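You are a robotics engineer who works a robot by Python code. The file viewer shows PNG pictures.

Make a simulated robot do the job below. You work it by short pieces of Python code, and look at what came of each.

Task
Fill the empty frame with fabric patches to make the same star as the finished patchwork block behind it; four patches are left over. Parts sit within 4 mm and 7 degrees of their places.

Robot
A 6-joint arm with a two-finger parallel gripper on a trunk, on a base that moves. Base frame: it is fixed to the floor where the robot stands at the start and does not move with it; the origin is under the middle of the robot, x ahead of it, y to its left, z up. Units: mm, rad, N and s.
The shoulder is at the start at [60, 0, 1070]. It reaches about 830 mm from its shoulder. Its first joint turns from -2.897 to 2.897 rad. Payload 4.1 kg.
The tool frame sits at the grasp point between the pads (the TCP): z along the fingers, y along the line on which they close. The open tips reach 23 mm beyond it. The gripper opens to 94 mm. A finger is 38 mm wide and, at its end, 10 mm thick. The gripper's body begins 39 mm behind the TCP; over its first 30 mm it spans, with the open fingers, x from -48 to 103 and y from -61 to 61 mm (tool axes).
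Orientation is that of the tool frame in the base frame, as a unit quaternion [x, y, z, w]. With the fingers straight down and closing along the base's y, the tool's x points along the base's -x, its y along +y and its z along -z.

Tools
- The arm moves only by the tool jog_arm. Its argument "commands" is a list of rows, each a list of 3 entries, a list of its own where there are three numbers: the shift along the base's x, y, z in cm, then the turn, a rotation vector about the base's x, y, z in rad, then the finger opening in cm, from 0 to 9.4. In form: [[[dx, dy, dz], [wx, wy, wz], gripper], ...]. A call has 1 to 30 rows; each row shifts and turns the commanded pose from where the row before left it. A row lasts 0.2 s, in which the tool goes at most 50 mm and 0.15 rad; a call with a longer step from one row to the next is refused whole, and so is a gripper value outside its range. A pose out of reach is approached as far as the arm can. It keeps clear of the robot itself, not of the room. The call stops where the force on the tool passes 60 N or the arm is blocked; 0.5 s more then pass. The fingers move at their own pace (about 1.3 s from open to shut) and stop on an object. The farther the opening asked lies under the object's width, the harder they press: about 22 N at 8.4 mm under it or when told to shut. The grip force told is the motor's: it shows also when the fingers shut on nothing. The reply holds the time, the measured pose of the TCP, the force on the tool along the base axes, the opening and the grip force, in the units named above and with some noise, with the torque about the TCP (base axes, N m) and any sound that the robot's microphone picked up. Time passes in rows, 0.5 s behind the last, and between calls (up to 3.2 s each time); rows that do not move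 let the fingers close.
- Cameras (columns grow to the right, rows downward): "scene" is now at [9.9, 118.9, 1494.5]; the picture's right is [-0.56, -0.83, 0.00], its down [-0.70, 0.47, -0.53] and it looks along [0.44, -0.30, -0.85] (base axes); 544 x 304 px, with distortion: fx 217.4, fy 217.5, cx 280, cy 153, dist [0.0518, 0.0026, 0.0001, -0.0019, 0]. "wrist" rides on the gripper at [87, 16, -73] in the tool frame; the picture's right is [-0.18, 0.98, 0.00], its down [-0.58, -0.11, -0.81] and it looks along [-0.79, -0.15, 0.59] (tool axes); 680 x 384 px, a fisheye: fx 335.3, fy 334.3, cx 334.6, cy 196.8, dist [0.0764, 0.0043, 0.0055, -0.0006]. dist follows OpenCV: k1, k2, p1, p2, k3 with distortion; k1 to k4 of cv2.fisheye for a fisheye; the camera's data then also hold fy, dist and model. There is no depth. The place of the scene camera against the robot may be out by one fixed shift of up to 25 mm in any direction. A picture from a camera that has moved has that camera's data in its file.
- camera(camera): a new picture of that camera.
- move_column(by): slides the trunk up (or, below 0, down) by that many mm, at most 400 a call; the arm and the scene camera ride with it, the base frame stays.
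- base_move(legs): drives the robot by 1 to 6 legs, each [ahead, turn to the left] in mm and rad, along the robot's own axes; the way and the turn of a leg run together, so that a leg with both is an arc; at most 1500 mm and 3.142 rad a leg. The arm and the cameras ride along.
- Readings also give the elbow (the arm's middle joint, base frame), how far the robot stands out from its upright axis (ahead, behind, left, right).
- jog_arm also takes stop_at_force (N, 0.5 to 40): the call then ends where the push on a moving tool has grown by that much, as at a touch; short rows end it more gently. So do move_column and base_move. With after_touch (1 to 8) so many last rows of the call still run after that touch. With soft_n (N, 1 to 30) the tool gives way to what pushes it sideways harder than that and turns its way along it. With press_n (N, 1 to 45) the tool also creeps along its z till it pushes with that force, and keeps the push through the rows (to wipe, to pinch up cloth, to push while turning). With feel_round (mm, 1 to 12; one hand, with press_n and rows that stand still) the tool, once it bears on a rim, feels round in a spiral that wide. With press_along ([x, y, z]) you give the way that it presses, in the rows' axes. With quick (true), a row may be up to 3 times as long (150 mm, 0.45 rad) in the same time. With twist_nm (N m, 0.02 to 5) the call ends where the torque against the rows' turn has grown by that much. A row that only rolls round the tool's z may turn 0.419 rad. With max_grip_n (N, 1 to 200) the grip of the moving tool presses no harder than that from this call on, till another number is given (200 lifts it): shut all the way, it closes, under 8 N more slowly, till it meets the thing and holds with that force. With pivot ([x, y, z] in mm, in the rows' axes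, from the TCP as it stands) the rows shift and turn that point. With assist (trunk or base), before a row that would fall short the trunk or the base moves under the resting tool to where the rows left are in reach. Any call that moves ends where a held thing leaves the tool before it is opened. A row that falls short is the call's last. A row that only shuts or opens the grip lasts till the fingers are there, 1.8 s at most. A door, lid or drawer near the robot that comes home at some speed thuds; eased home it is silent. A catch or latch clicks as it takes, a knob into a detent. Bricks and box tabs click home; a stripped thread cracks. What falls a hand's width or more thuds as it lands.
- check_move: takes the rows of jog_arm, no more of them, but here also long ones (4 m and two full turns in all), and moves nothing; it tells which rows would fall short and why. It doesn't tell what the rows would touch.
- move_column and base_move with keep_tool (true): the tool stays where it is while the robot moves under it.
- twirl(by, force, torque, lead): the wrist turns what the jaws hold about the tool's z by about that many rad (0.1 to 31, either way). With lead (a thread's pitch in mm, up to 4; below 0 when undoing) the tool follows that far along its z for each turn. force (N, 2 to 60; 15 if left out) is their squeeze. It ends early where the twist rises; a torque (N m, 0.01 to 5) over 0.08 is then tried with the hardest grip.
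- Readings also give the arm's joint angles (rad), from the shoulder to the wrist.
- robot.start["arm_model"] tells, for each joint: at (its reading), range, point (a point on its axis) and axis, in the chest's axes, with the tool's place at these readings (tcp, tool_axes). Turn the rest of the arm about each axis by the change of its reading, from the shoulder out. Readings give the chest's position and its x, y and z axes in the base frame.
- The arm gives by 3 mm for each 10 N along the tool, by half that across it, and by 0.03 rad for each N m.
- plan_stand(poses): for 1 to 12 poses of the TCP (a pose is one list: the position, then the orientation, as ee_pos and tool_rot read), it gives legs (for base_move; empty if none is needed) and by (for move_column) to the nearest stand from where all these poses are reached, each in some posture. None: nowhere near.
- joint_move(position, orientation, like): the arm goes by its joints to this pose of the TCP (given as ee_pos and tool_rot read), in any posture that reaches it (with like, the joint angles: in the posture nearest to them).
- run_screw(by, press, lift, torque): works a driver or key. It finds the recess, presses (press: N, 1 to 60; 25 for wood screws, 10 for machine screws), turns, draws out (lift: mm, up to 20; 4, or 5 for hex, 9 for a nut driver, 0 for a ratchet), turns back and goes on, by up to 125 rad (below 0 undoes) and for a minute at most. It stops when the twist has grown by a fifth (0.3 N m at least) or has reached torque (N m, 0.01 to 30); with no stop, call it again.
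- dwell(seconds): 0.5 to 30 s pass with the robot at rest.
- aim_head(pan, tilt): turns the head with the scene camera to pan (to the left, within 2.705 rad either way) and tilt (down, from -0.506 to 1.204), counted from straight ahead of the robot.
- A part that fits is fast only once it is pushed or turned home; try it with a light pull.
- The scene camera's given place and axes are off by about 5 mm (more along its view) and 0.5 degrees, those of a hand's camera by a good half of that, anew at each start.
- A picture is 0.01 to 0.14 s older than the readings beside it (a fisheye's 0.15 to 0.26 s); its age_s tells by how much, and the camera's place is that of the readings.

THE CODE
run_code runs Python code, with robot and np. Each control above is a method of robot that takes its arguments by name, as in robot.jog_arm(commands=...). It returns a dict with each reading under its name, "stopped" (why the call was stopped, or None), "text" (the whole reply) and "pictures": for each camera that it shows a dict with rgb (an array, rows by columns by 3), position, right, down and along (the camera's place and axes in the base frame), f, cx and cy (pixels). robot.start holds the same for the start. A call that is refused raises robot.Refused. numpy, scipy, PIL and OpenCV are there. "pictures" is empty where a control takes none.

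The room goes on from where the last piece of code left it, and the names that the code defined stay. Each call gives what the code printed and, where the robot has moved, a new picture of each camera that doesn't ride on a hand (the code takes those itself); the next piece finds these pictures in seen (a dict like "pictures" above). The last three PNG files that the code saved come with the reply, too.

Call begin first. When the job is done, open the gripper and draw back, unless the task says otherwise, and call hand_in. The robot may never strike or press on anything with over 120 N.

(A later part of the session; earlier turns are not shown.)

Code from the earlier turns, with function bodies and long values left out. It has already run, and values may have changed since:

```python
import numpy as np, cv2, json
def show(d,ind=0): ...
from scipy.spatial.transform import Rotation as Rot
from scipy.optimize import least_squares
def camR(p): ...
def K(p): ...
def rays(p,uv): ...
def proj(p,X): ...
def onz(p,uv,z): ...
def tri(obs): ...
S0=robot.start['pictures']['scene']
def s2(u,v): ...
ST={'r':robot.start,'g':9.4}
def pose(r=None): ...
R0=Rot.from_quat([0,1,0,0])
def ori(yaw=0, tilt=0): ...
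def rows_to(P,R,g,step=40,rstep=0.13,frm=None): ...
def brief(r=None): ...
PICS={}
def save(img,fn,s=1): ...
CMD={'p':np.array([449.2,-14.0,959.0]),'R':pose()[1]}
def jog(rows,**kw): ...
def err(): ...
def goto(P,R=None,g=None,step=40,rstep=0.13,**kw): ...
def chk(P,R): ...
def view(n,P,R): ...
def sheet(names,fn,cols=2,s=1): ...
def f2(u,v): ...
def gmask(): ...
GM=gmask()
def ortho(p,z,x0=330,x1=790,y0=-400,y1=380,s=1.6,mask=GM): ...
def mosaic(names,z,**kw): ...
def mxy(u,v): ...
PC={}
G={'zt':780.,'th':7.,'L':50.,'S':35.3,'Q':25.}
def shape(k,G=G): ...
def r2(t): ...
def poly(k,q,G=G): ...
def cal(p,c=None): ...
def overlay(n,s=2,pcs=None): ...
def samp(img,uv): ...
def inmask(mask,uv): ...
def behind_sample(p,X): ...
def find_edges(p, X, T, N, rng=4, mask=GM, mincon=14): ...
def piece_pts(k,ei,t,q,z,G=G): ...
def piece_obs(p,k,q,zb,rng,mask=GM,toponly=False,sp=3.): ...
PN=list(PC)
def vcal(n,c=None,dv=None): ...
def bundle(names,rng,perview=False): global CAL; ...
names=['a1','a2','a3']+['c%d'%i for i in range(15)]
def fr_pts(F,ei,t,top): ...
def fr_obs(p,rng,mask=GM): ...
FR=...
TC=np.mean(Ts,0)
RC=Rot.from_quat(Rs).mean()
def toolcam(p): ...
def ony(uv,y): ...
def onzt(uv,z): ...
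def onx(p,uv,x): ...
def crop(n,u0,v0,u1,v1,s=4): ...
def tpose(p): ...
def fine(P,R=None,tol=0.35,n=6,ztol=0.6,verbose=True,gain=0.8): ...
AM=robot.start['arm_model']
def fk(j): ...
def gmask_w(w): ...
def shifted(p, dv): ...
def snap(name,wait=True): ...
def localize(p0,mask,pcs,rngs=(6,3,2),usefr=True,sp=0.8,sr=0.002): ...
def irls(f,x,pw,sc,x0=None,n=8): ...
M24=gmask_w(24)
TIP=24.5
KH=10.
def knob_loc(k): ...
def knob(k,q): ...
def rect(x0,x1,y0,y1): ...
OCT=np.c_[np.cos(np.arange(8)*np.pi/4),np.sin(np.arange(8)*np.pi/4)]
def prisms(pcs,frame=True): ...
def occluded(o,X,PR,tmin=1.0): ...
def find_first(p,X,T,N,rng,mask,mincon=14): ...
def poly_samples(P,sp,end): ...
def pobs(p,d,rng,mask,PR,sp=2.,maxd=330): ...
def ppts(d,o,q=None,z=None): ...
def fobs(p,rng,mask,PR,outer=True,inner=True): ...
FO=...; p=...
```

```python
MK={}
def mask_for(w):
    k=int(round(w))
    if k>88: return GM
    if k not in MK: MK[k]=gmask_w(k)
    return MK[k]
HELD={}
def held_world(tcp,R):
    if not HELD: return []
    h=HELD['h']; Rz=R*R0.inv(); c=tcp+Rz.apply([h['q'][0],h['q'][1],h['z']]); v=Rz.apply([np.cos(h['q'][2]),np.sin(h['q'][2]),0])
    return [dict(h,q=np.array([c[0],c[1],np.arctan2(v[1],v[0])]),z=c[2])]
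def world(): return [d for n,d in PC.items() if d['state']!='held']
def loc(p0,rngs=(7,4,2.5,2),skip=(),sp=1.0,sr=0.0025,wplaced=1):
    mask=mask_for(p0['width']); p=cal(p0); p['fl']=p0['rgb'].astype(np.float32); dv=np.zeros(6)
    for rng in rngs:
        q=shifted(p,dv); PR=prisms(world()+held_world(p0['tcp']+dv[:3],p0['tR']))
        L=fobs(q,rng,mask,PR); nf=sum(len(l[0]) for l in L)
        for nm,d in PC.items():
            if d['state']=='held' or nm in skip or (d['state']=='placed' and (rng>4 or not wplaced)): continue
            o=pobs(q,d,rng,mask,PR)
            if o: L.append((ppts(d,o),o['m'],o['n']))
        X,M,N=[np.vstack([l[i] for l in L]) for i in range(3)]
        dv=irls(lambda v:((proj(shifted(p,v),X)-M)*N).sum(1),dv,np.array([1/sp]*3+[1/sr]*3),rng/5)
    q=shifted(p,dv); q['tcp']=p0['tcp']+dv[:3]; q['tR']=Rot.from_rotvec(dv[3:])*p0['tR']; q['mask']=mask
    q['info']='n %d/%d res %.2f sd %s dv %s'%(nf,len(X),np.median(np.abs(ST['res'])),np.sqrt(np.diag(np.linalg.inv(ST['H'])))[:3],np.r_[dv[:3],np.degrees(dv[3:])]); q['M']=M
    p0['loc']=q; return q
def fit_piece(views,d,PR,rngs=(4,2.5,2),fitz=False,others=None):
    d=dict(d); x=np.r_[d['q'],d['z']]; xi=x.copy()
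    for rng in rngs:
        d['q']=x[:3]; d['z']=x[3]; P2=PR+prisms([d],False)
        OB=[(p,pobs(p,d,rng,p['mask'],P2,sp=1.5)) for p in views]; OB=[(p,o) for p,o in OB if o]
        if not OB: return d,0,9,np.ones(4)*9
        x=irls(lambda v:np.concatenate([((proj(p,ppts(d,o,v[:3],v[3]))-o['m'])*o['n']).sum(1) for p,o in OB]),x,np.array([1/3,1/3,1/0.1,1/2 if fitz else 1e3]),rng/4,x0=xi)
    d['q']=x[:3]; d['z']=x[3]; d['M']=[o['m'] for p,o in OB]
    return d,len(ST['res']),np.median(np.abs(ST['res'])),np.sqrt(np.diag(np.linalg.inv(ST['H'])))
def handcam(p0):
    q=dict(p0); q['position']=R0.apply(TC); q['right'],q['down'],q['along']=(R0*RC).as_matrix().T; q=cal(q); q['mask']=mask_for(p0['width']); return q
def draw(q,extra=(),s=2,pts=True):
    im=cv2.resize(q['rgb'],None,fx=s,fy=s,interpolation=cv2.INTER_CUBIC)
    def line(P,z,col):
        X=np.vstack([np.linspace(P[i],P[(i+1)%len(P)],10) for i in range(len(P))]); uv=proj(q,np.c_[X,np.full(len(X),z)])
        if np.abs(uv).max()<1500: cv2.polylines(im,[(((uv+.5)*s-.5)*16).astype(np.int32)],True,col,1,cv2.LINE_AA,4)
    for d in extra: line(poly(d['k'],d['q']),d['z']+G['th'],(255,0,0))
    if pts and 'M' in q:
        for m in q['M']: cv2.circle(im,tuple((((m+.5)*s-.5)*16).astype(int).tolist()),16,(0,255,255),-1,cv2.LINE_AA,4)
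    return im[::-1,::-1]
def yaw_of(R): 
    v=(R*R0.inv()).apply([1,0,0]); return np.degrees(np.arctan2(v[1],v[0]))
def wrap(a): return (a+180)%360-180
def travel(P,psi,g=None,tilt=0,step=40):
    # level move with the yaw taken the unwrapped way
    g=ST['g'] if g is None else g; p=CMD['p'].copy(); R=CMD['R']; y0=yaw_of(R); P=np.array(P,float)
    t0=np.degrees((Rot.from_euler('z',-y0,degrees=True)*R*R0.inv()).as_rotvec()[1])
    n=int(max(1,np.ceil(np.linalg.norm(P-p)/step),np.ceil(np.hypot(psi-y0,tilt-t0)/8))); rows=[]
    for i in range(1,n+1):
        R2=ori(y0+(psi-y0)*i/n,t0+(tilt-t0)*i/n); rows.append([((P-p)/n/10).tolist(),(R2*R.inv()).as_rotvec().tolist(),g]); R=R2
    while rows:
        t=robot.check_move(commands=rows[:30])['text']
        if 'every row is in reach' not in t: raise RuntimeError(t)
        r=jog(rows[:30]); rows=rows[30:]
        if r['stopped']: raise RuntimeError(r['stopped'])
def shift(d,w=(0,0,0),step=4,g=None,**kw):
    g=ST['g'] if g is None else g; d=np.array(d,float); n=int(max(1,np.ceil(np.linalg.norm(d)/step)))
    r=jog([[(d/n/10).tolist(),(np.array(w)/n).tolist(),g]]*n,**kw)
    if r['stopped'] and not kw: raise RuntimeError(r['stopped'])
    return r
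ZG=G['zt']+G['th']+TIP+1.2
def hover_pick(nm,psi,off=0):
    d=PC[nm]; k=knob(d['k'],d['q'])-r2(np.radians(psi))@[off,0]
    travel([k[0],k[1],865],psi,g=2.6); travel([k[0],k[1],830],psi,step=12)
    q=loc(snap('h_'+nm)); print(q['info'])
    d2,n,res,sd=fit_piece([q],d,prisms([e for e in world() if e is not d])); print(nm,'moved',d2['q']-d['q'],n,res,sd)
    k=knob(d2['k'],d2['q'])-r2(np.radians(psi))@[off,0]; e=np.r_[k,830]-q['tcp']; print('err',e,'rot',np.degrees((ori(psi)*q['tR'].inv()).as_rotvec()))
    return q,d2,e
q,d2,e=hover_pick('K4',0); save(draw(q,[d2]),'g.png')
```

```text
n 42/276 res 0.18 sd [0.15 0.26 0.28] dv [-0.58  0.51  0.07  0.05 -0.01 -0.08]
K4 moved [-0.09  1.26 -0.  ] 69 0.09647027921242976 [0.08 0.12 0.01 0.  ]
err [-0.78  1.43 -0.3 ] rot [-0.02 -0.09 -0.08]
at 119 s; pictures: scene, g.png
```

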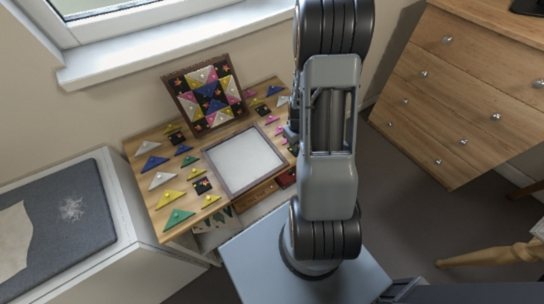

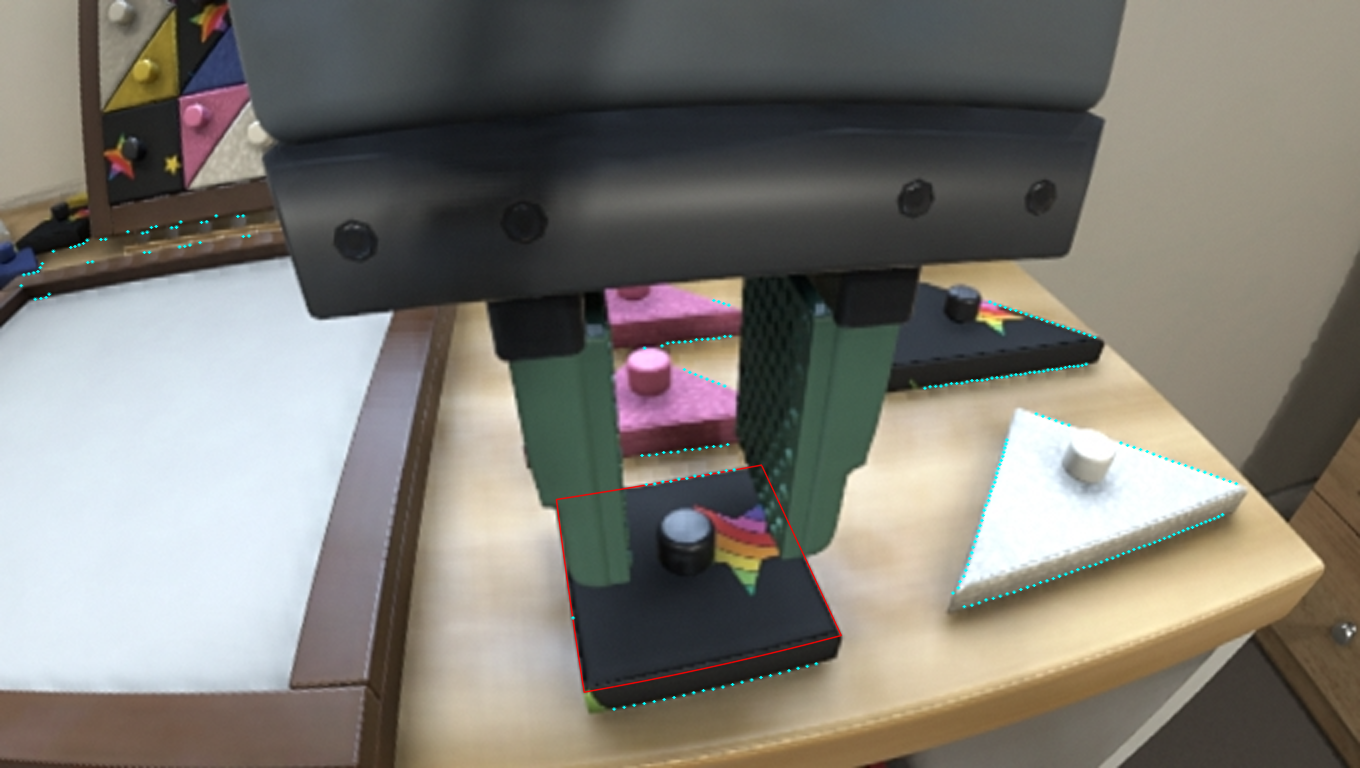

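```python
def drawf(q,extra=(),s=2,pts=True):
    im=np.ascontiguousarray(draw(q,extra,s,pts)[::-1,::-1])
    for P,z,col in [(rect(-FR[3],FR[3],-FR[4],FR[4]),FR[6],(0,255,0)),(rect(-FR[3],FR[3],-FR[4],FR[4]),FR[5],(0,0,255)),(rect(-FO[0],FO[0],-FO[1],FO[1]),FR[6],(0,255,0)),(rect(-FO[0],FO[0],-FO[1],FO[1]),G['zt'],(255,0,255))]:
        X=np.vstack([np.linspace(P[i],P[(i+1)%4],60) for i in range(4)]); uv=proj(q,np.c_[X,np.full(len(X),z)])
        for m in uv:
            if np.abs(m).max()<1500: cv2.circle(im,tuple((((m+.5)*s-.5)*16).astype(int).tolist()),20,col,-1,cv2.LINE_AA,4)
    return im[::-1,::-1]
save(drawf(q,[d2],pts=False),'g.png'); print(q['tcp'],ST['r']['ee_pos'],CMD['p'],FR)
```

```text
[ 363.31 -187.56  830.3 ] [364.8, -187.7, 831.0] [ 362.61 -187.4   830.  ] [467.66  -9.36   0.   104.07 104.31 790.01 796.61]
at 119 s; pictures: g.png
```

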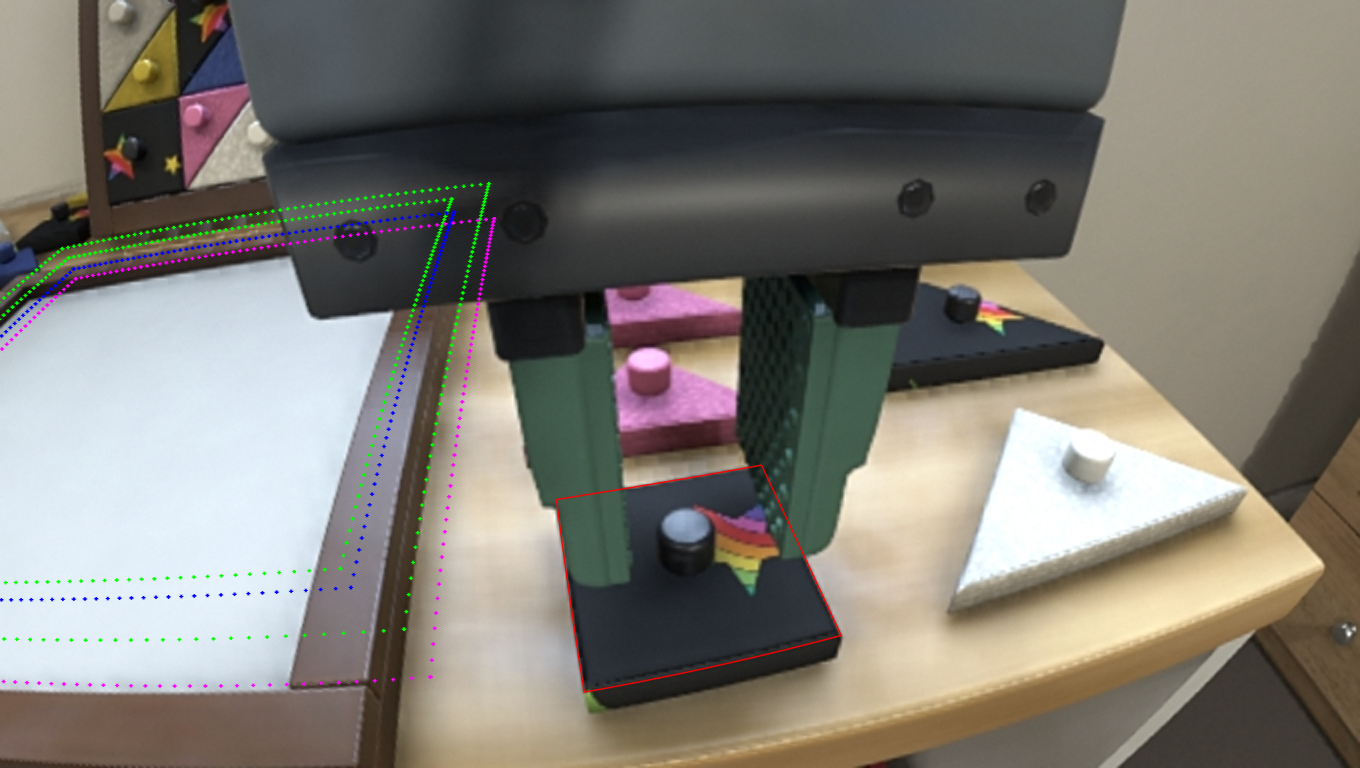

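```python
s=robot.camera(camera='scene')['pictures']['scene']
a=cv2.resize(S0['rgb'][70:230,160:320],None,fx=4,fy=4,interpolation=cv2.INTER_CUBIC); b=cv2.resize(s['rgb'][70:230,160:320],None,fx=4,fy=4,interpolation=cv2.INTER_CUBIC)
save(np.hstack([a,b]),'s.png'); print(s['position'],S0['position']); print(ST['r']['text'])
```

```text
[   9.9  118.9 1494.5] [   9.9  118.9 1494.5]
clock: 118.8
ee_pos: [364.8, -187.7, 831.0]
tool_rot: [-0.002, 1.0, 0.001, -0.001]
contact_force: [-0.5, 0.4, -0.4]
mean force: [0.1, 0.02, -0.4]
wrist_torque: [0.0, 0.01, -0.01]
width: 25.8
grasp_force: 0.0
joint angles: [0.555, 0.588, 0.0, 2.187, -0.003, 0.367, -0.555]
elbow: [235.1, -106.5, 1308.5]
trunk travel left (down, up): [-500.0, 90.0]
robot x, y, heading: [0.8, 0.5, 0.003]
stands out: [420.0, 255.0, 268.0, 268.0]
chest position: [0.6, 0.2, 1069.8]
chest axes: [[1.0, 0.0, 0.0], [0.0, 1.0, 0.0], [0.0, 0.0, 1.0]]
head pan, tilt: [-0.597, 1.007]
at 119 s; pictures: s.png
```

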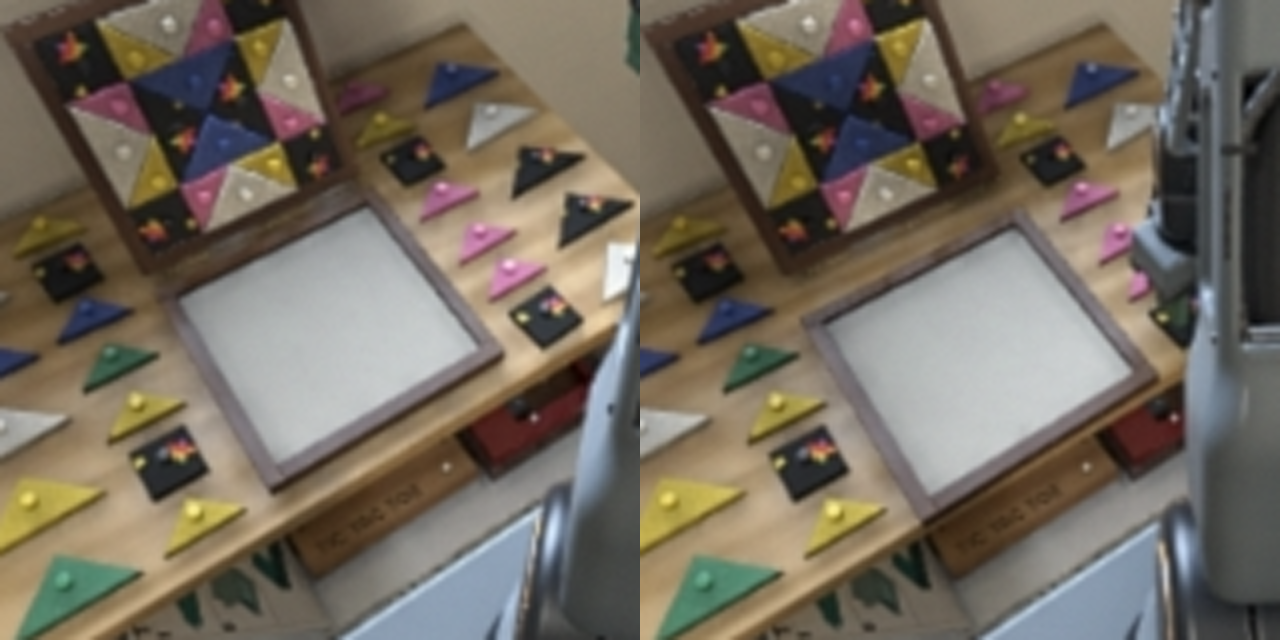

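```python
FR_START=FR.copy()
travel([363,-187,900],0)
travel([420,-14,980],0,g=9.4,tilt=28); snap('f1'); print(err())
travel([420,-14,960],60,tilt=20); snap('f2')
travel([420,-14,960],-60,tilt=20); snap('f3')
sheet(['f1','f2','f3'],'sh.png')
im,_=ortho(cal(PICS['f1']),793,300,640,-220,220,s=2.5); save(im,'o.png')
```

```text
(array([ 2.9, -1.6, -0.8]), array([0.14, 0.13, 0.08]))
at 128 s; pictures: scene, sh.png, o.png
```

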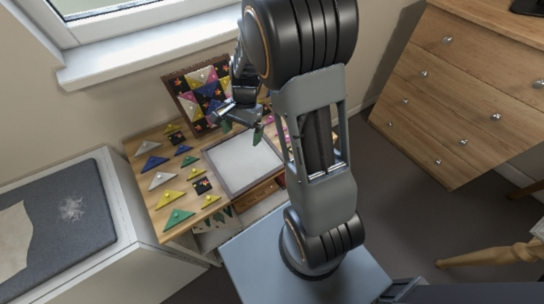

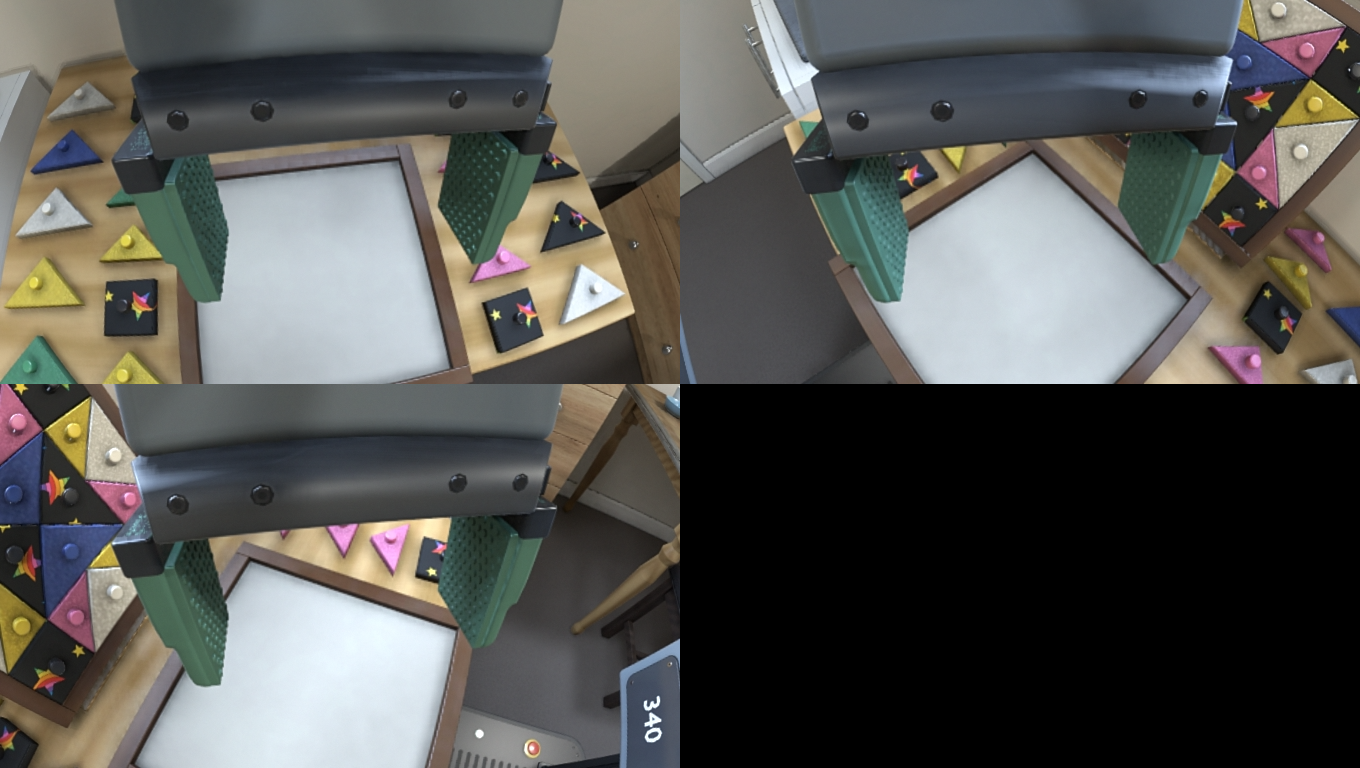

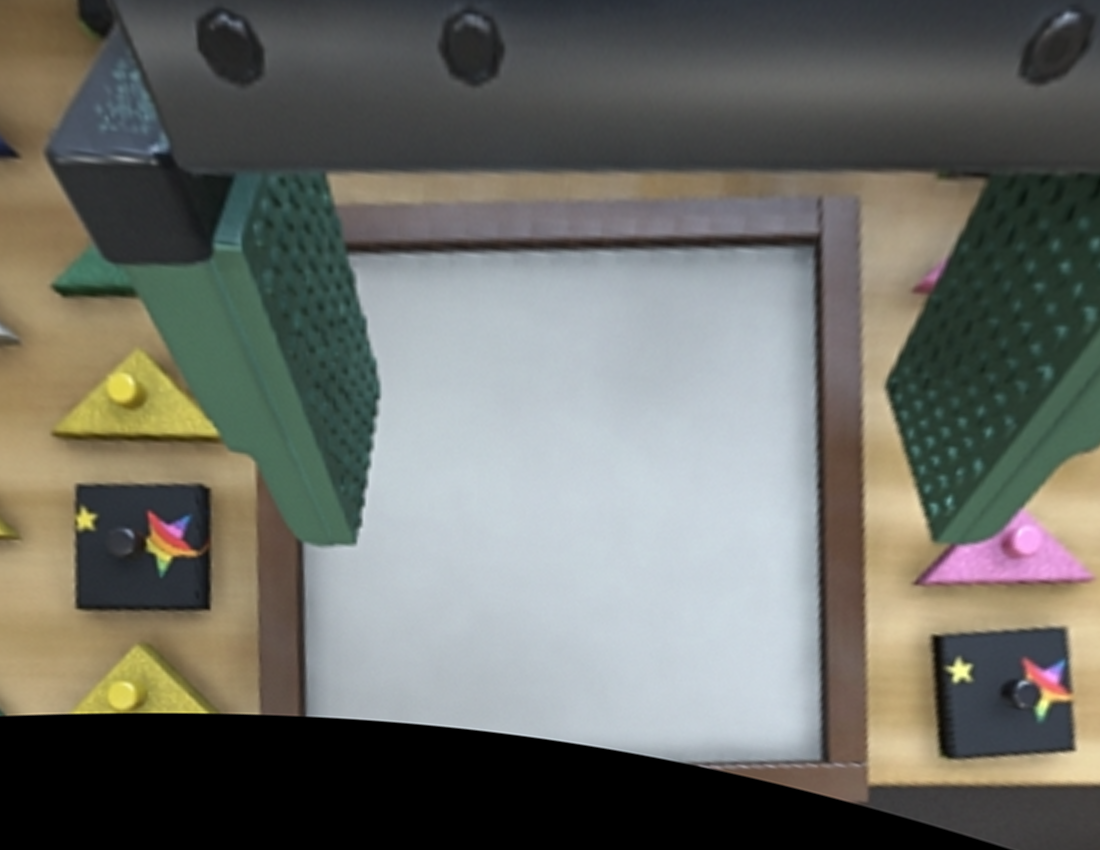

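```python
FR[:3]=[439,-4.5,0.012]
def refit_frame(ns,rngs=(8,4,2.5,2)):
    global FR
    P0=[cal(PICS[n]) for n in ns]; x=np.zeros(3+6*len(ns))
    for p in P0: p['fl']=p['rgb'].astype(np.float32)
    for rng in rngs:
        PR=prisms(world()); OB=[]
        for j,p in enumerate(P0):
            q=shifted(p,x[3+6*j:9+6*j]); mask=mask_for(p['width'])
            Lf=fobs(q,rng,mask,PR); Lp=[]
            for nm,d in PC.items():
                if d['state']=='held': continue
                o=pobs(q,d,min(rng,4),mask,PR)
                if o: (Lp if d['state']=='loose' else Lf).append((ppts(d,o),o['m'],o['n']))
            OB.append([[np.vstack([l[i] for l in L]) if L else np.zeros((0,3 if i==0 else 2)) for i in range(3)] for L in (Lf,Lp)])
        def mv(X,v): return np.c_[(X[:,:2]-FR[:2])@r2(v[2]).T+FR[:2]+v[:2],X[:,2]]
        def f(v):
            out=[]
            for j,(p,(A,B)) in enumerate(zip(P0,OB)):
                q=shifted(p,v[3+6*j:9+6*j]); X=np.vstack([mv(A[0],v),B[0]])
                out.append(((proj(q,X)-np.vstack([A[1],B[1]]))*np.vstack([A[2],B[2]])).sum(1))
            return np.concatenate(out)
        x=irls(f,x,np.r_[0.01,0.01,1,np.tile([1/0.6]*3+[1/0.002]*3,len(ns))],rng/5)
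        for d in PC.values():
            if d['state']=='placed': d['q']=np.r_[mv(np.r_[d['q'][:2],0][None],x)[0,:2],d['q'][2]+x[2]]
        FR[:3]+=x[:3]; x[:3]=0
    print('frame',FR[:2],np.degrees(FR[2]).round(2),'res',np.median(np.abs(ST['res'])).round(2),len(ST['res']))
refit_frame(['f1','f2','f3'])
Q=[loc(PICS[n]) for n in ['f1','f2','f3']]
for q in Q: print(q['info'])
for nm,d in PC.items():
    d2,n,res,sd=fit_piece(Q,d,prisms([e for e in world() if e is not d]))
    if n>10: print(nm,d2['q'][:2]-d['q'][:2],np.degrees(d2['q'][2]-d['q'][2]).round(1),n,round(res,2))
save(drawf(Q[0],world(),pts=False),'g.png')
```

```text
frame [437.85  -3.76] 0.85 res 0.1 846
n 287/287 res 0.11 sd [0.49 0.46 0.2 ] dv [-0.14  0.11  0.77  0.03  0.02 -0.01]
n 289/289 res 0.09 sd [0.43 0.43 0.21] dv [-0.11 -0.22 -0.6  -0.01  0.05  0.06]
n 269/269 res 0.09 sd [0.41 0.46 0.22] dv [ 0.22  0.11  0.36 -0.02 -0.04 -0.04]
at 128 s; pictures: g.png
```

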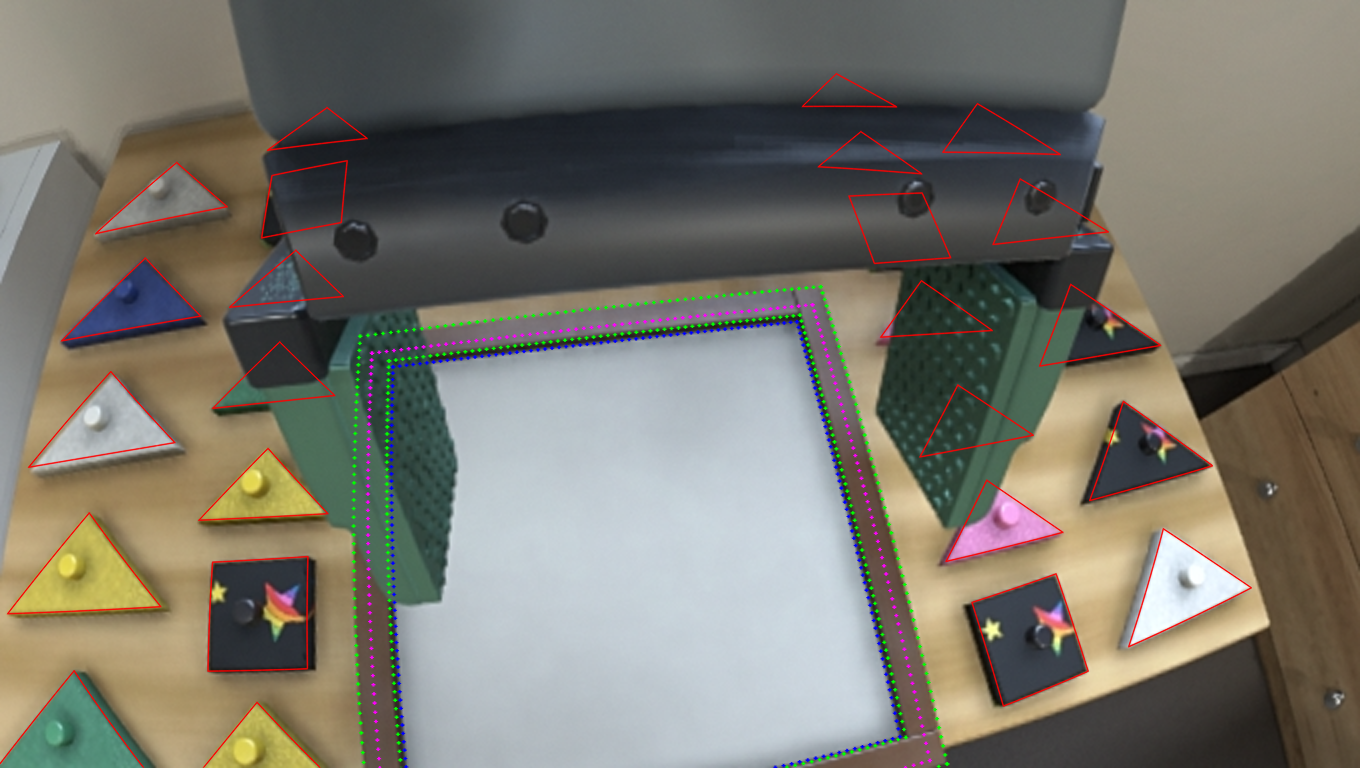

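```python
pobs.__defaults__=(2.,430)
refit_frame(['f1','f2','f3'])
Q=[loc(PICS[n]) for n in ['f1','f2','f3']]
for q in Q: print(q['info'])
OLD=[]
for n in names:
    q=vcal(n); q['mask']=GM; OLD.append(q)
FRn=FR.copy()
for nm,d in PC.items():
    PR=prisms([e for e in world() if e is not d])
    d2,n,res,sd=fit_piece(Q,d,PR)
    d3,n3,res3,sd=fit_piece(Q+OLD,d,PR,rngs=(6,4,2.5,2))
    print(nm,'new views',d2['q'][:2]-d['q'][:2],np.degrees(d2['q'][2]-d['q'][2]).round(1),n,round(res,2),'| all',d3['q'][:2]-d['q'][:2],np.degrees(d3['q'][2]-d['q'][2]).round(1),n3,round(res3,2))
    d['q']=d3['q']
```

```text
frame [438.13  -3.92] 0.84 res 0.12 1853
n 285/887 res 0.13 sd [0.28 0.2  0.1 ] dv [ 0.17  0.06  0.74  0.    0.04 -0.04]
n 287/533 res 0.12 sd [0.32 0.3  0.19] dv [ 0.19 -0.17 -0.53 -0.07  0.06  0.04]
n 269/430 res 0.11 sd [0.32 0.38 0.19] dv [ 0.66 -0.18  0.22 -0.01 -0.02 -0.04]
W1 new views [0. 0.] 0.0 0 9 | all [0.01 0.02] 0.0 124 0.12
B1 new views [0. 0.] 0.0 0 9 | all [ 0.01 -0.03] 0.0 527 0.15
W2 new views [1.19 3.97] 0.5 49 0.14 | all [-0.05  0.09] -0.0 604 0.41
YL new views [1.41 1.18] -0.1 108 0.2 | all [0.15 0.12] -0.1 695 0.33
GL new views [ 0.01 -0.07] 0.1 67 0.03 | all [-0.02  0.02] 0.0 415 0.15
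Y1 new views [0. 0.] 0.0 0 9 | all [-0.05  0.24] 0.4 255 0.23
K1 new views [0.01 0.13] -0.0 33 0.02 | all [-0.02  0.03] -0.0 424 0.11
BS new views [0. 0.] 0.0 0 9 | all [0.02 0.01] 0.0 695 0.13
GS new views [-0.23  0.37] -0.6 25 0.07 | all [0.01 0.  ] 0.0 934 0.17
Y2 new views [ 2.51 -2.37] 0.4 78 0.13 | all [0.02 0.02] -0.0 796 0.2
K2 new views [-0.05 -0.01] 0.1 154 0.11 | all [-0.   -0.01] 0.0 1033 0.13
Y3 new views [-2.79  2.76] 0.1 36 0.06 | all [-0.02  0.01] -0.0 384 0.18
P1 new views [0. 0.] 0.0 0 9 | all [ 0.01 -0.1 ] -0.2 158 0.18
Y4 new views [ 0.19 -0.43] 0.2 70 0.2 | all [ 0.13 -0.03] 0.2 349 0.21
K3 new views [0.05 0.14] 0.1 115 0.07 | all [-0.    0.04] 0.1 568 0.11
P2 new views [-0.31  0.03] 0.2 61 0.12 | all [-0.01 -0.01] 0.1 651 0.21
P3 new views [ 1.33 -1.4 ] 0.0 45 0.08 | all [0.03 0.  ] 0.0 664 0.16
P4 new views [ 0.07 -0.07] 0.2 149 0.21 | all [ 0.02 -0.02] -0.0 974 0.16
K4 new views [-0.1  -0.11] 0.1 170 0.13 | all [-0.02  0.01] 0.0 859 0.14
B2 new views [0. 0.] 0.0 0 9 | all [0. 0.] -0.0 281 0.11
W3 new views [ 0.86 -1.03] -0.8 30 0.03 | all [ 0.   -0.01] -0.1 290 0.27
D1 new views [0. 0.] 0.0 0 9 | all [-0.02 -0.02] 0.0 813 0.12
D2 new views [ 0.   -0.24] 0.0 68 0.06 | all [-0.01 -0.06] -0.0 884 0.09
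W4 new views [0.13 0.02] 0.1 98 0.14 | all [ 0.01 -0.02] 0.0 750 0.11
at 128 s; pictures: none, as the robot has not moved
```

```python
def dbg(q,d,s=6,r=55):
    o=pobs(q,d,3,q['mask'],prisms(world()),sp=1.5); c=proj(q,np.r_[d['q'][:2],d['z']+8]).astype(int)
    q2=dict(q); q2['M']=o['m'] if o else []
    im=draw(q2,[d],s)[::-1,::-1]; im=np.pad(im,((r*s,r*s),(r*s,r*s),(0,0)))
    return im[c[1]*s:(c[1]+2*r)*s,c[0]*s:(c[0]+2*r)*s][::-1,::-1]
save(np.vstack([np.hstack([dbg(Q[0],PC[n],4) for n in ['W2','Y2','YL']]),np.hstack([dbg(OLD[names.index('c5')],PC['W2'],4),dbg(OLD[names.index('c4')],PC['W2'],4),dbg(OLD[names.index('c6')],PC['Y3'],4)])]),'g.png')
```

```text
at 128 s; pictures: g.png
```

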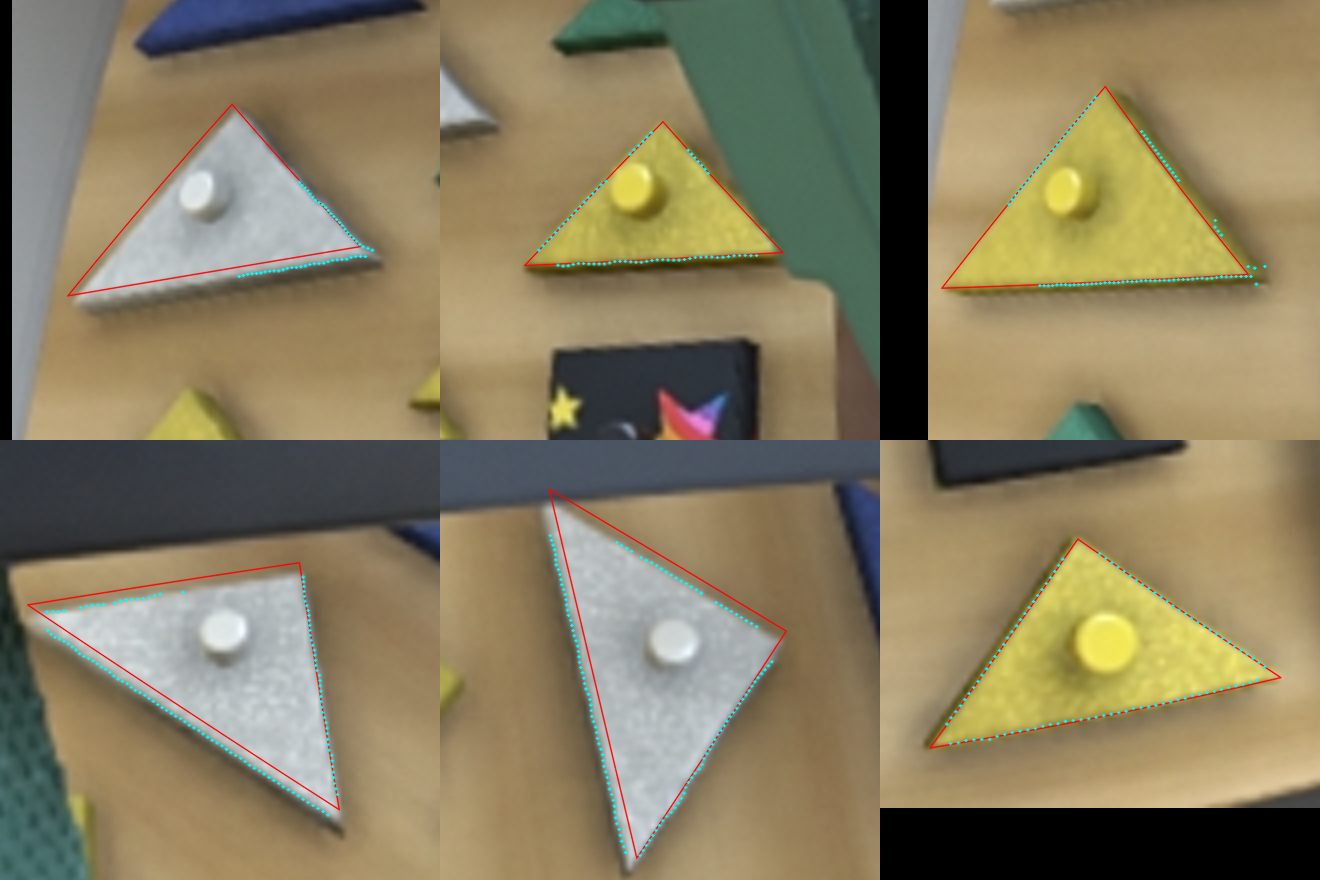

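```python
for n in PC: PC[n]['dark']=n[0] in 'KDBG'
def pobs(p,d,rng,mask,PR,sp=2.,maxd=430):
    ei,t,X,T,N=poly_samples(poly(d['k'],d['q']),sp,4); o=np.array(p['position'])
    X=np.c_[X,np.full(len(t),d['z']+G['th'])]
    if np.linalg.norm(X[0]-o)>maxd+60 or not inmask(mask,proj(p,X)).any(): return None
    far=((o-X)*N).sum(1)<0; Xb=X.copy(); Xb[:,2]=d['z']
    uv=proj(p,X); tt=proj(p,X+T*.5)-uv; tt/=np.linalg.norm(tt,axis=1)[:,None]; e=proj(p,Xb)-uv; wd=np.abs(e[:,0]*tt[:,1]-e[:,1]*tt[:,0])
    wide=wd>rng+3.5
    foot=~far&~occluded(o,Xb+N*1.5,PR)&(wide|d['dark'])&~occluded(o,Xb+N*.05+[0,0,.05],PR)
    upper=far|(~far&(not d['black'])&np.where(d['dark'],wide,(wd>2.0)|(wd<0.6)))
    upper&=~occluded(o,X+N*0.05+[0,0,0.05],PR)&~occluded(o,X-N*1.0+[0,0,.1],PR)
    ix=np.r_[np.where(upper)[0],np.where(foot)[0]]; top=np.arange(len(ix))<upper.sum()
    if len(ix)<4: return None
    X=np.where(top[:,None],X[ix],Xb[ix]); ei,t,T,N=ei[ix],t[ix],T[ix],N[ix]
    ok,m,nn=(find_first if d.get('state')=='placed' else find_edges)(p,X,T,N,rng,mask,18)
    ok&=~behind_sample(p,X)&(np.linalg.norm(X-o,axis=1)<maxd)
    if ok.sum()<4: return None
    return dict(ei=ei[ok],t=t[ok],top=top[ok],m=m[ok],n=nn[ok])
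PC['W2']['q'][:2]+=[-2,-2]
def piece_obs(p,k,q,zb,rng,mask=GM,toponly=False,sp=3.):
    d=[e for e in PC.values() if e['q'] is q][0]; d['z']=G['zt']
    return pobs(p,d,rng,mask_for(p['width']),prisms([d],False),sp=3.)
names2=names+['f1','f2','f3','h_K4']
for rng in (4,3,2.5,2): o=bundle(names2,rng,True)
for n in PN: print(n,PC[n]['q'][:2],np.degrees(PC[n]['q'][2]).round(1),end='; ')
print([(n,np.median(np.abs(v)).round(2)) for n,v in zip(names2,o)])
```

```text
CAL [ 0.06 -0.97 -2.98] [-0.31  0.28 -0.3 ] {'zt': np.float64(779.01), 'th': np.float64(9.26), 'L': np.float64(50.7), 'S': np.float64(35.37), 'Q': np.float64(25.43)} med 0.13 7083 [0.23 0.48 0.56 0.66 0.1 ]
CAL [ 0.06 -0.89 -2.99] [-0.3   0.28 -0.3 ] {'zt': np.float64(779.04), 'th': np.float64(9.25), 'L': np.float64(50.72), 'S': np.float64(35.38), 'Q': np.float64(25.44)} med 0.131 7289 [0.23 0.48 0.56 0.66 0.1 ]
CAL [ 0.08 -0.87 -2.99] [-0.29  0.28 -0.3 ] {'zt': np.float64(779.02), 'th': np.float64(9.26), 'L': np.float64(50.73), 'S': np.float64(35.38), 'Q': np.float64(25.45)} med 0.131 7363 [0.23 0.48 0.57 0.66 0.1 ]
CAL [ 0.13 -0.81 -3.1 ] [-0.3   0.27 -0.31] {'zt': np.float64(779.1), 'th': np.float64(9.23), 'L': np.float64(50.76), 'S': np.float64(35.39), 'Q': np.float64(25.46)} med 0.128 7397 [0.24 0.49 0.57 0.67 0.1 ]
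W1 [683.29 273.66] 1.2; B1 [603.18 273.69] 1.7; W2 [522.99 273.36] 3.7; YL [443.02 273.58] 1.7; GL [363.11 273.57] -0.1; Y1 [722.67 168.85] -2.0; K1 [664.96 168.67] 3.5; BS [601.43 168.74] -2.2; GS [540.78 168.65] -0.1; Y2 [480.26 168.56] -1.2; K2 [422.67 168.67] -0.0; Y3 [359.39 168.48] 0.5; P1 [ 722.6  -187.54] 0.0; Y4 [ 662.16 -184.52] -5.9; K3 [ 604.53 -187.45] 1.1; P2 [ 541.17 -187.36] -2.0; P3 [ 474.12 -188.41] 1.5; P4 [ 420.4  -187.24] 0.9; K4 [ 362.62 -187.3 ] 3.7; B2 [ 683.47 -292.6 ] 0.2; W3 [ 603.62 -292.7 ] 4.0; D1 [ 521.65 -294.73] 2.1; D2 [ 440.4  -296.31] 1.4; W4 [ 363.67 -292.42] 3.4; [('a1', np.float64(0.1)), ('a2', np.float64(0.18)), ('a3', np.float64(0.11)), ('c0', np.float64(0.12)), ('c1', np.float64(0.12)), ('c2', np.float64(0.11)), ('c3', np.float64(0.11)), ('c4', np.float64(0.16)), ('c5', np.float64(0.11)), ('c6', np.float64(0.16)), ('c7', np.float64(0.11)), ('c8', np.float64(0.14)), ('c9', np.float64(0.12)), ('c10', np.float64(0.13)), ('c11', np.float64(0.12)), ('c12', np.float64(0.15)), ('c13', np.float64(0.12)), ('c14', np.float64(0.17)), ('f1', np.float64(0.1)), ('f2', np.float64(0.16)), ('f3', np.float64(0.12)), ('h_K4', np.float64(0.22))]
at 128 s; pictures: none, as the robot has not moved
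```

```python
for d in PC.values(): d['z']=G['zt']
FRn=FR.copy(); FR=FR_START.copy()
for rng in (4,3):
    OB=[(vcal(n),fr_obs(vcal(n),rng)) for n in names]
    f=lambda F: np.concatenate([((proj(p,fr_pts(F,o['ei'],o['t'],o['top'])[0])-o['m'])*o['n']).sum(1) for p,o in OB if len(o['t'])])
    s=least_squares(f,FR,loss='cauchy',f_scale=0.4); FR=s.x; print(FR,np.median(np.abs(s.fun)))
q=loc(PICS['t']); print('touch',q['tcp'],q['info']); TIP=q['tcp'][2]+0.1-FR[5]; print('TIP',TIP)
FR[:3]=FRn[:3]; refit_frame(['f1','f2','f3','h_K4'])
ZG=G['zt']+G['th']+TIP+1.2; print(ZG)
travel([400,-100,900],0,g=2.6)
q,d2,e=hover_pick('K4',0)
def descend_pick(nm,psi,q,d2,e,off=0):
    d=PC[nm]; k=knob(d2['k'],d2['q'])-r2(np.radians(psi))@[off,0]
    w=(ori(psi)*q['tR'].inv()).as_rotvec(); w[2]=0
    shift([e[0],e[1],e[2]+ZG+2.5-830],w,step=5)
    for i in range(4):
        q=loc(snap('p_'+nm),rngs=(4,2.5,2)); e=np.r_[k,ZG]-q['tcp']; el=r2(-np.radians(psi))@e[:2]
        print('  pick err',el,e[2].round(2),'F',ST['r']['contact_force'],q['info'])
        if abs(el[0])<1.5 and abs(el[1])<0.9 and -0.8<e[2]<0.6: break
        shift(e)
    return q
q=descend_pick('K4',0,q,d2,e); save(drawf(q,world()),'g.png')
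```

```text
[467.63  -9.34   0.   104.05 104.28 790.81 797.4 ] 0.169306662705643
[467.63  -9.34   0.   104.06 104.28 790.81 797.4 ] 0.169526378092885
touch [450.23  -9.36 814.15] n 1/950 res 0.27 sd [0.06 0.18 0.08] dv [-0.6  -0.09 -0.33  0.01 -0.23  0.06]
TIP 23.436953515444316
frame [438.02  -3.88] 0.84 res 0.12 2259
812.9581625214953
n 156/445 res 0.20 sd [0.08 0.11 0.14] dv [-0.4  -0.17 -1.5   0.05 -0.05 -0.04]
K4 moved [-0.02  0.09 -0.  ] 63 0.08792505764106986 [0.08 0.14 0.01 0.  ]
err [-0.48  0.07  1.21] rot [-0.15 -0.24  0.08]
  pick err [-0.38 -0.27] -1.9 F [-0.4, -0.3, 0.0] n 128/363 res 0.24 sd [0.11 0.16 0.16] dv [ 0.31 -0.54 -1.82  0.05 -0.07 -0.08]
  pick err [-0.31  1.16] -0.83 F [0.1, 1.1, 2.0] n 129/367 res 0.25 sd [0.11 0.16 0.15] dv [-1.11 -0.23 -1.23 -0.03 -0.04 -0.1 ]
  pick err [-0.15  0.91] -0.83 F [1.2, -0.3, 2.8] n 129/367 res 0.24 sd [0.1  0.14 0.14] dv [-1.09 -0.2  -1.3  -0.03 -0.05 -0.1 ]
  pick err [ 0.47 -0.5 ] -0.86 F [0.6, -1.3, 3.1] n 127/354 res 0.26 sd [0.12 0.18 0.17] dv [ 0.17  0.81 -2.08  0.08 -0.14 -0.1 ]
at 138 s; pictures: scene, g.png
```

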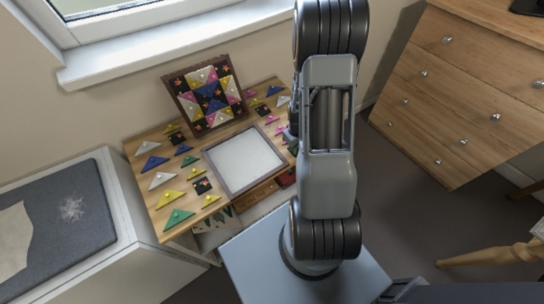

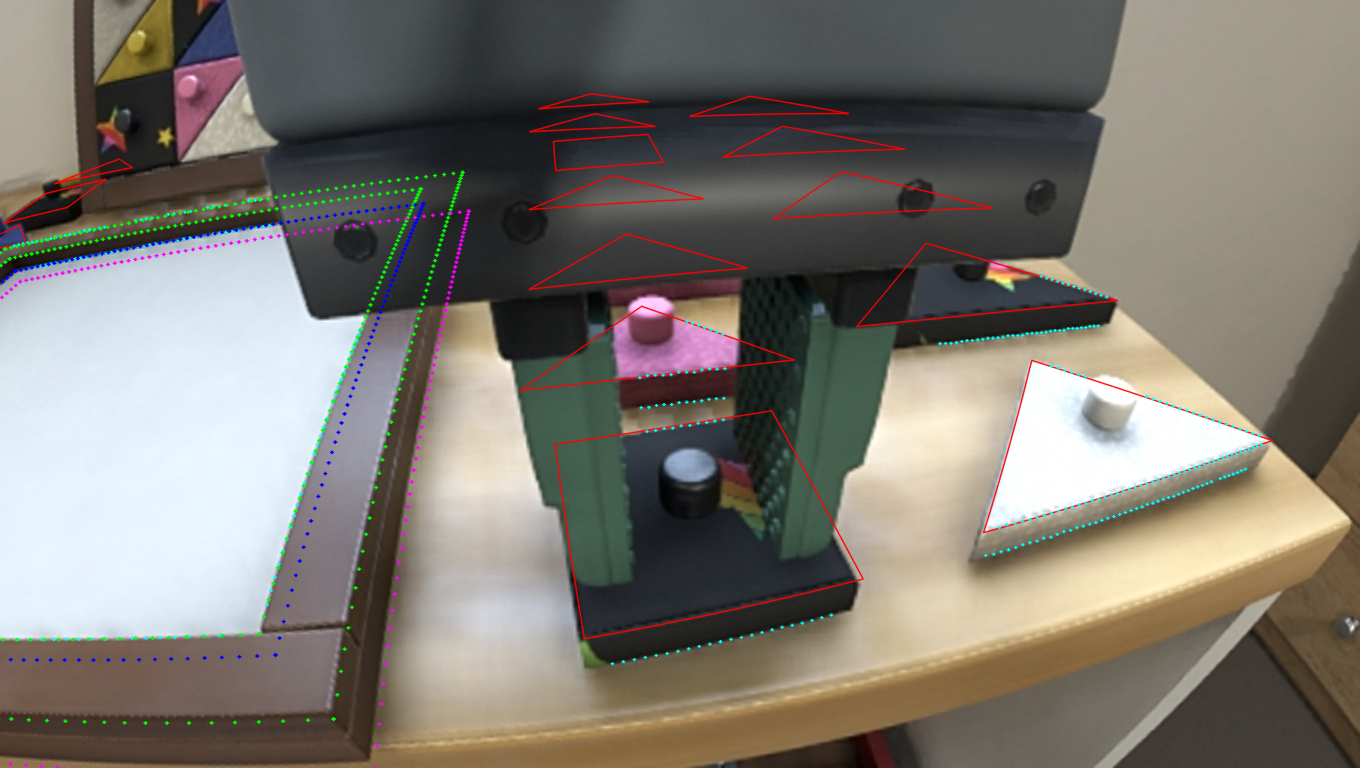

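```python
print(CMD['p'],ST['r']['ee_pos'],PICS['p_K4']['tcp'])
PICS['touch2']=PICS['p_K4']
shift([0,0,3]); snap('p2'); print(CMD['p'],ST['r']['ee_pos'],ST['r']['mean force'])
f0=fobs
for n in ['touch2','p2','h_K4']:
    q=loc(PICS[n],skip=PN); print(n,'frame only',q['tcp'],q['info'])
    fobs=lambda *a,**k: []
    q=loc(PICS[n]); print(n,'pieces only',q['tcp'],q['info']); fobs=f0
q=loc(PICS['touch2'])
save(np.ascontiguousarray(draw(q,[PC['K4'],PC['W4']],5,False)[1000:1750,1300:2300]),'g.png')
save(PICS['touch2']['rgb'][::-1,::-1][200:350,260:460],'g2.png',5)
```

```text
[ 361.77 -185.92  812.25] [361.9, -186.5, 816.2] [ 361.97 -187.51  815.9 ]
[ 361.77 -185.92  815.25] [361.3, -186.4, 816.9] [0.08, 0.13, -0.19]
touch2 frame only [ 361.52 -187.53  815.21] n 126/126 res 0.15 sd [0.37 0.34 0.56] dv [-0.45 -0.02 -0.69 -0.04  0.03  0.03]
touch2 pieces only [ 361.82 -185.59  814.56] n 0/226 res 0.23 sd [0.24 0.47 0.31] dv [-0.15  1.92 -1.34  0.14 -0.06 -0.17]
p2 frame only [ 361.88 -187.08  815.81] n 127/127 res 0.14 sd [0.37 0.33 0.57] dv [-0.4  -0.46 -0.37 -0.01 -0.01  0.01]
p2 pieces only [ 361.9  -185.33  815.5 ] n 0/229 res 0.21 sd [0.22 0.47 0.31] dv [-0.38  1.29 -0.68  0.11 -0.09 -0.2 ]
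h_K4 frame only [ 362.97 -187.61  829.58] n 157/157 res 0.13 sd [0.3  0.29 0.57] dv [-0.51 -0.5  -0.71 -0.06  0.02  0.04]
h_K4 pieces only [ 362.96 -187.33  828.94] n 0/289 res 0.25 sd [0.15 0.15 0.25] dv [-0.53 -0.22 -1.35  0.15 -0.12  0.  ]
at 139 s; pictures: scene, g.png, g2.png
```

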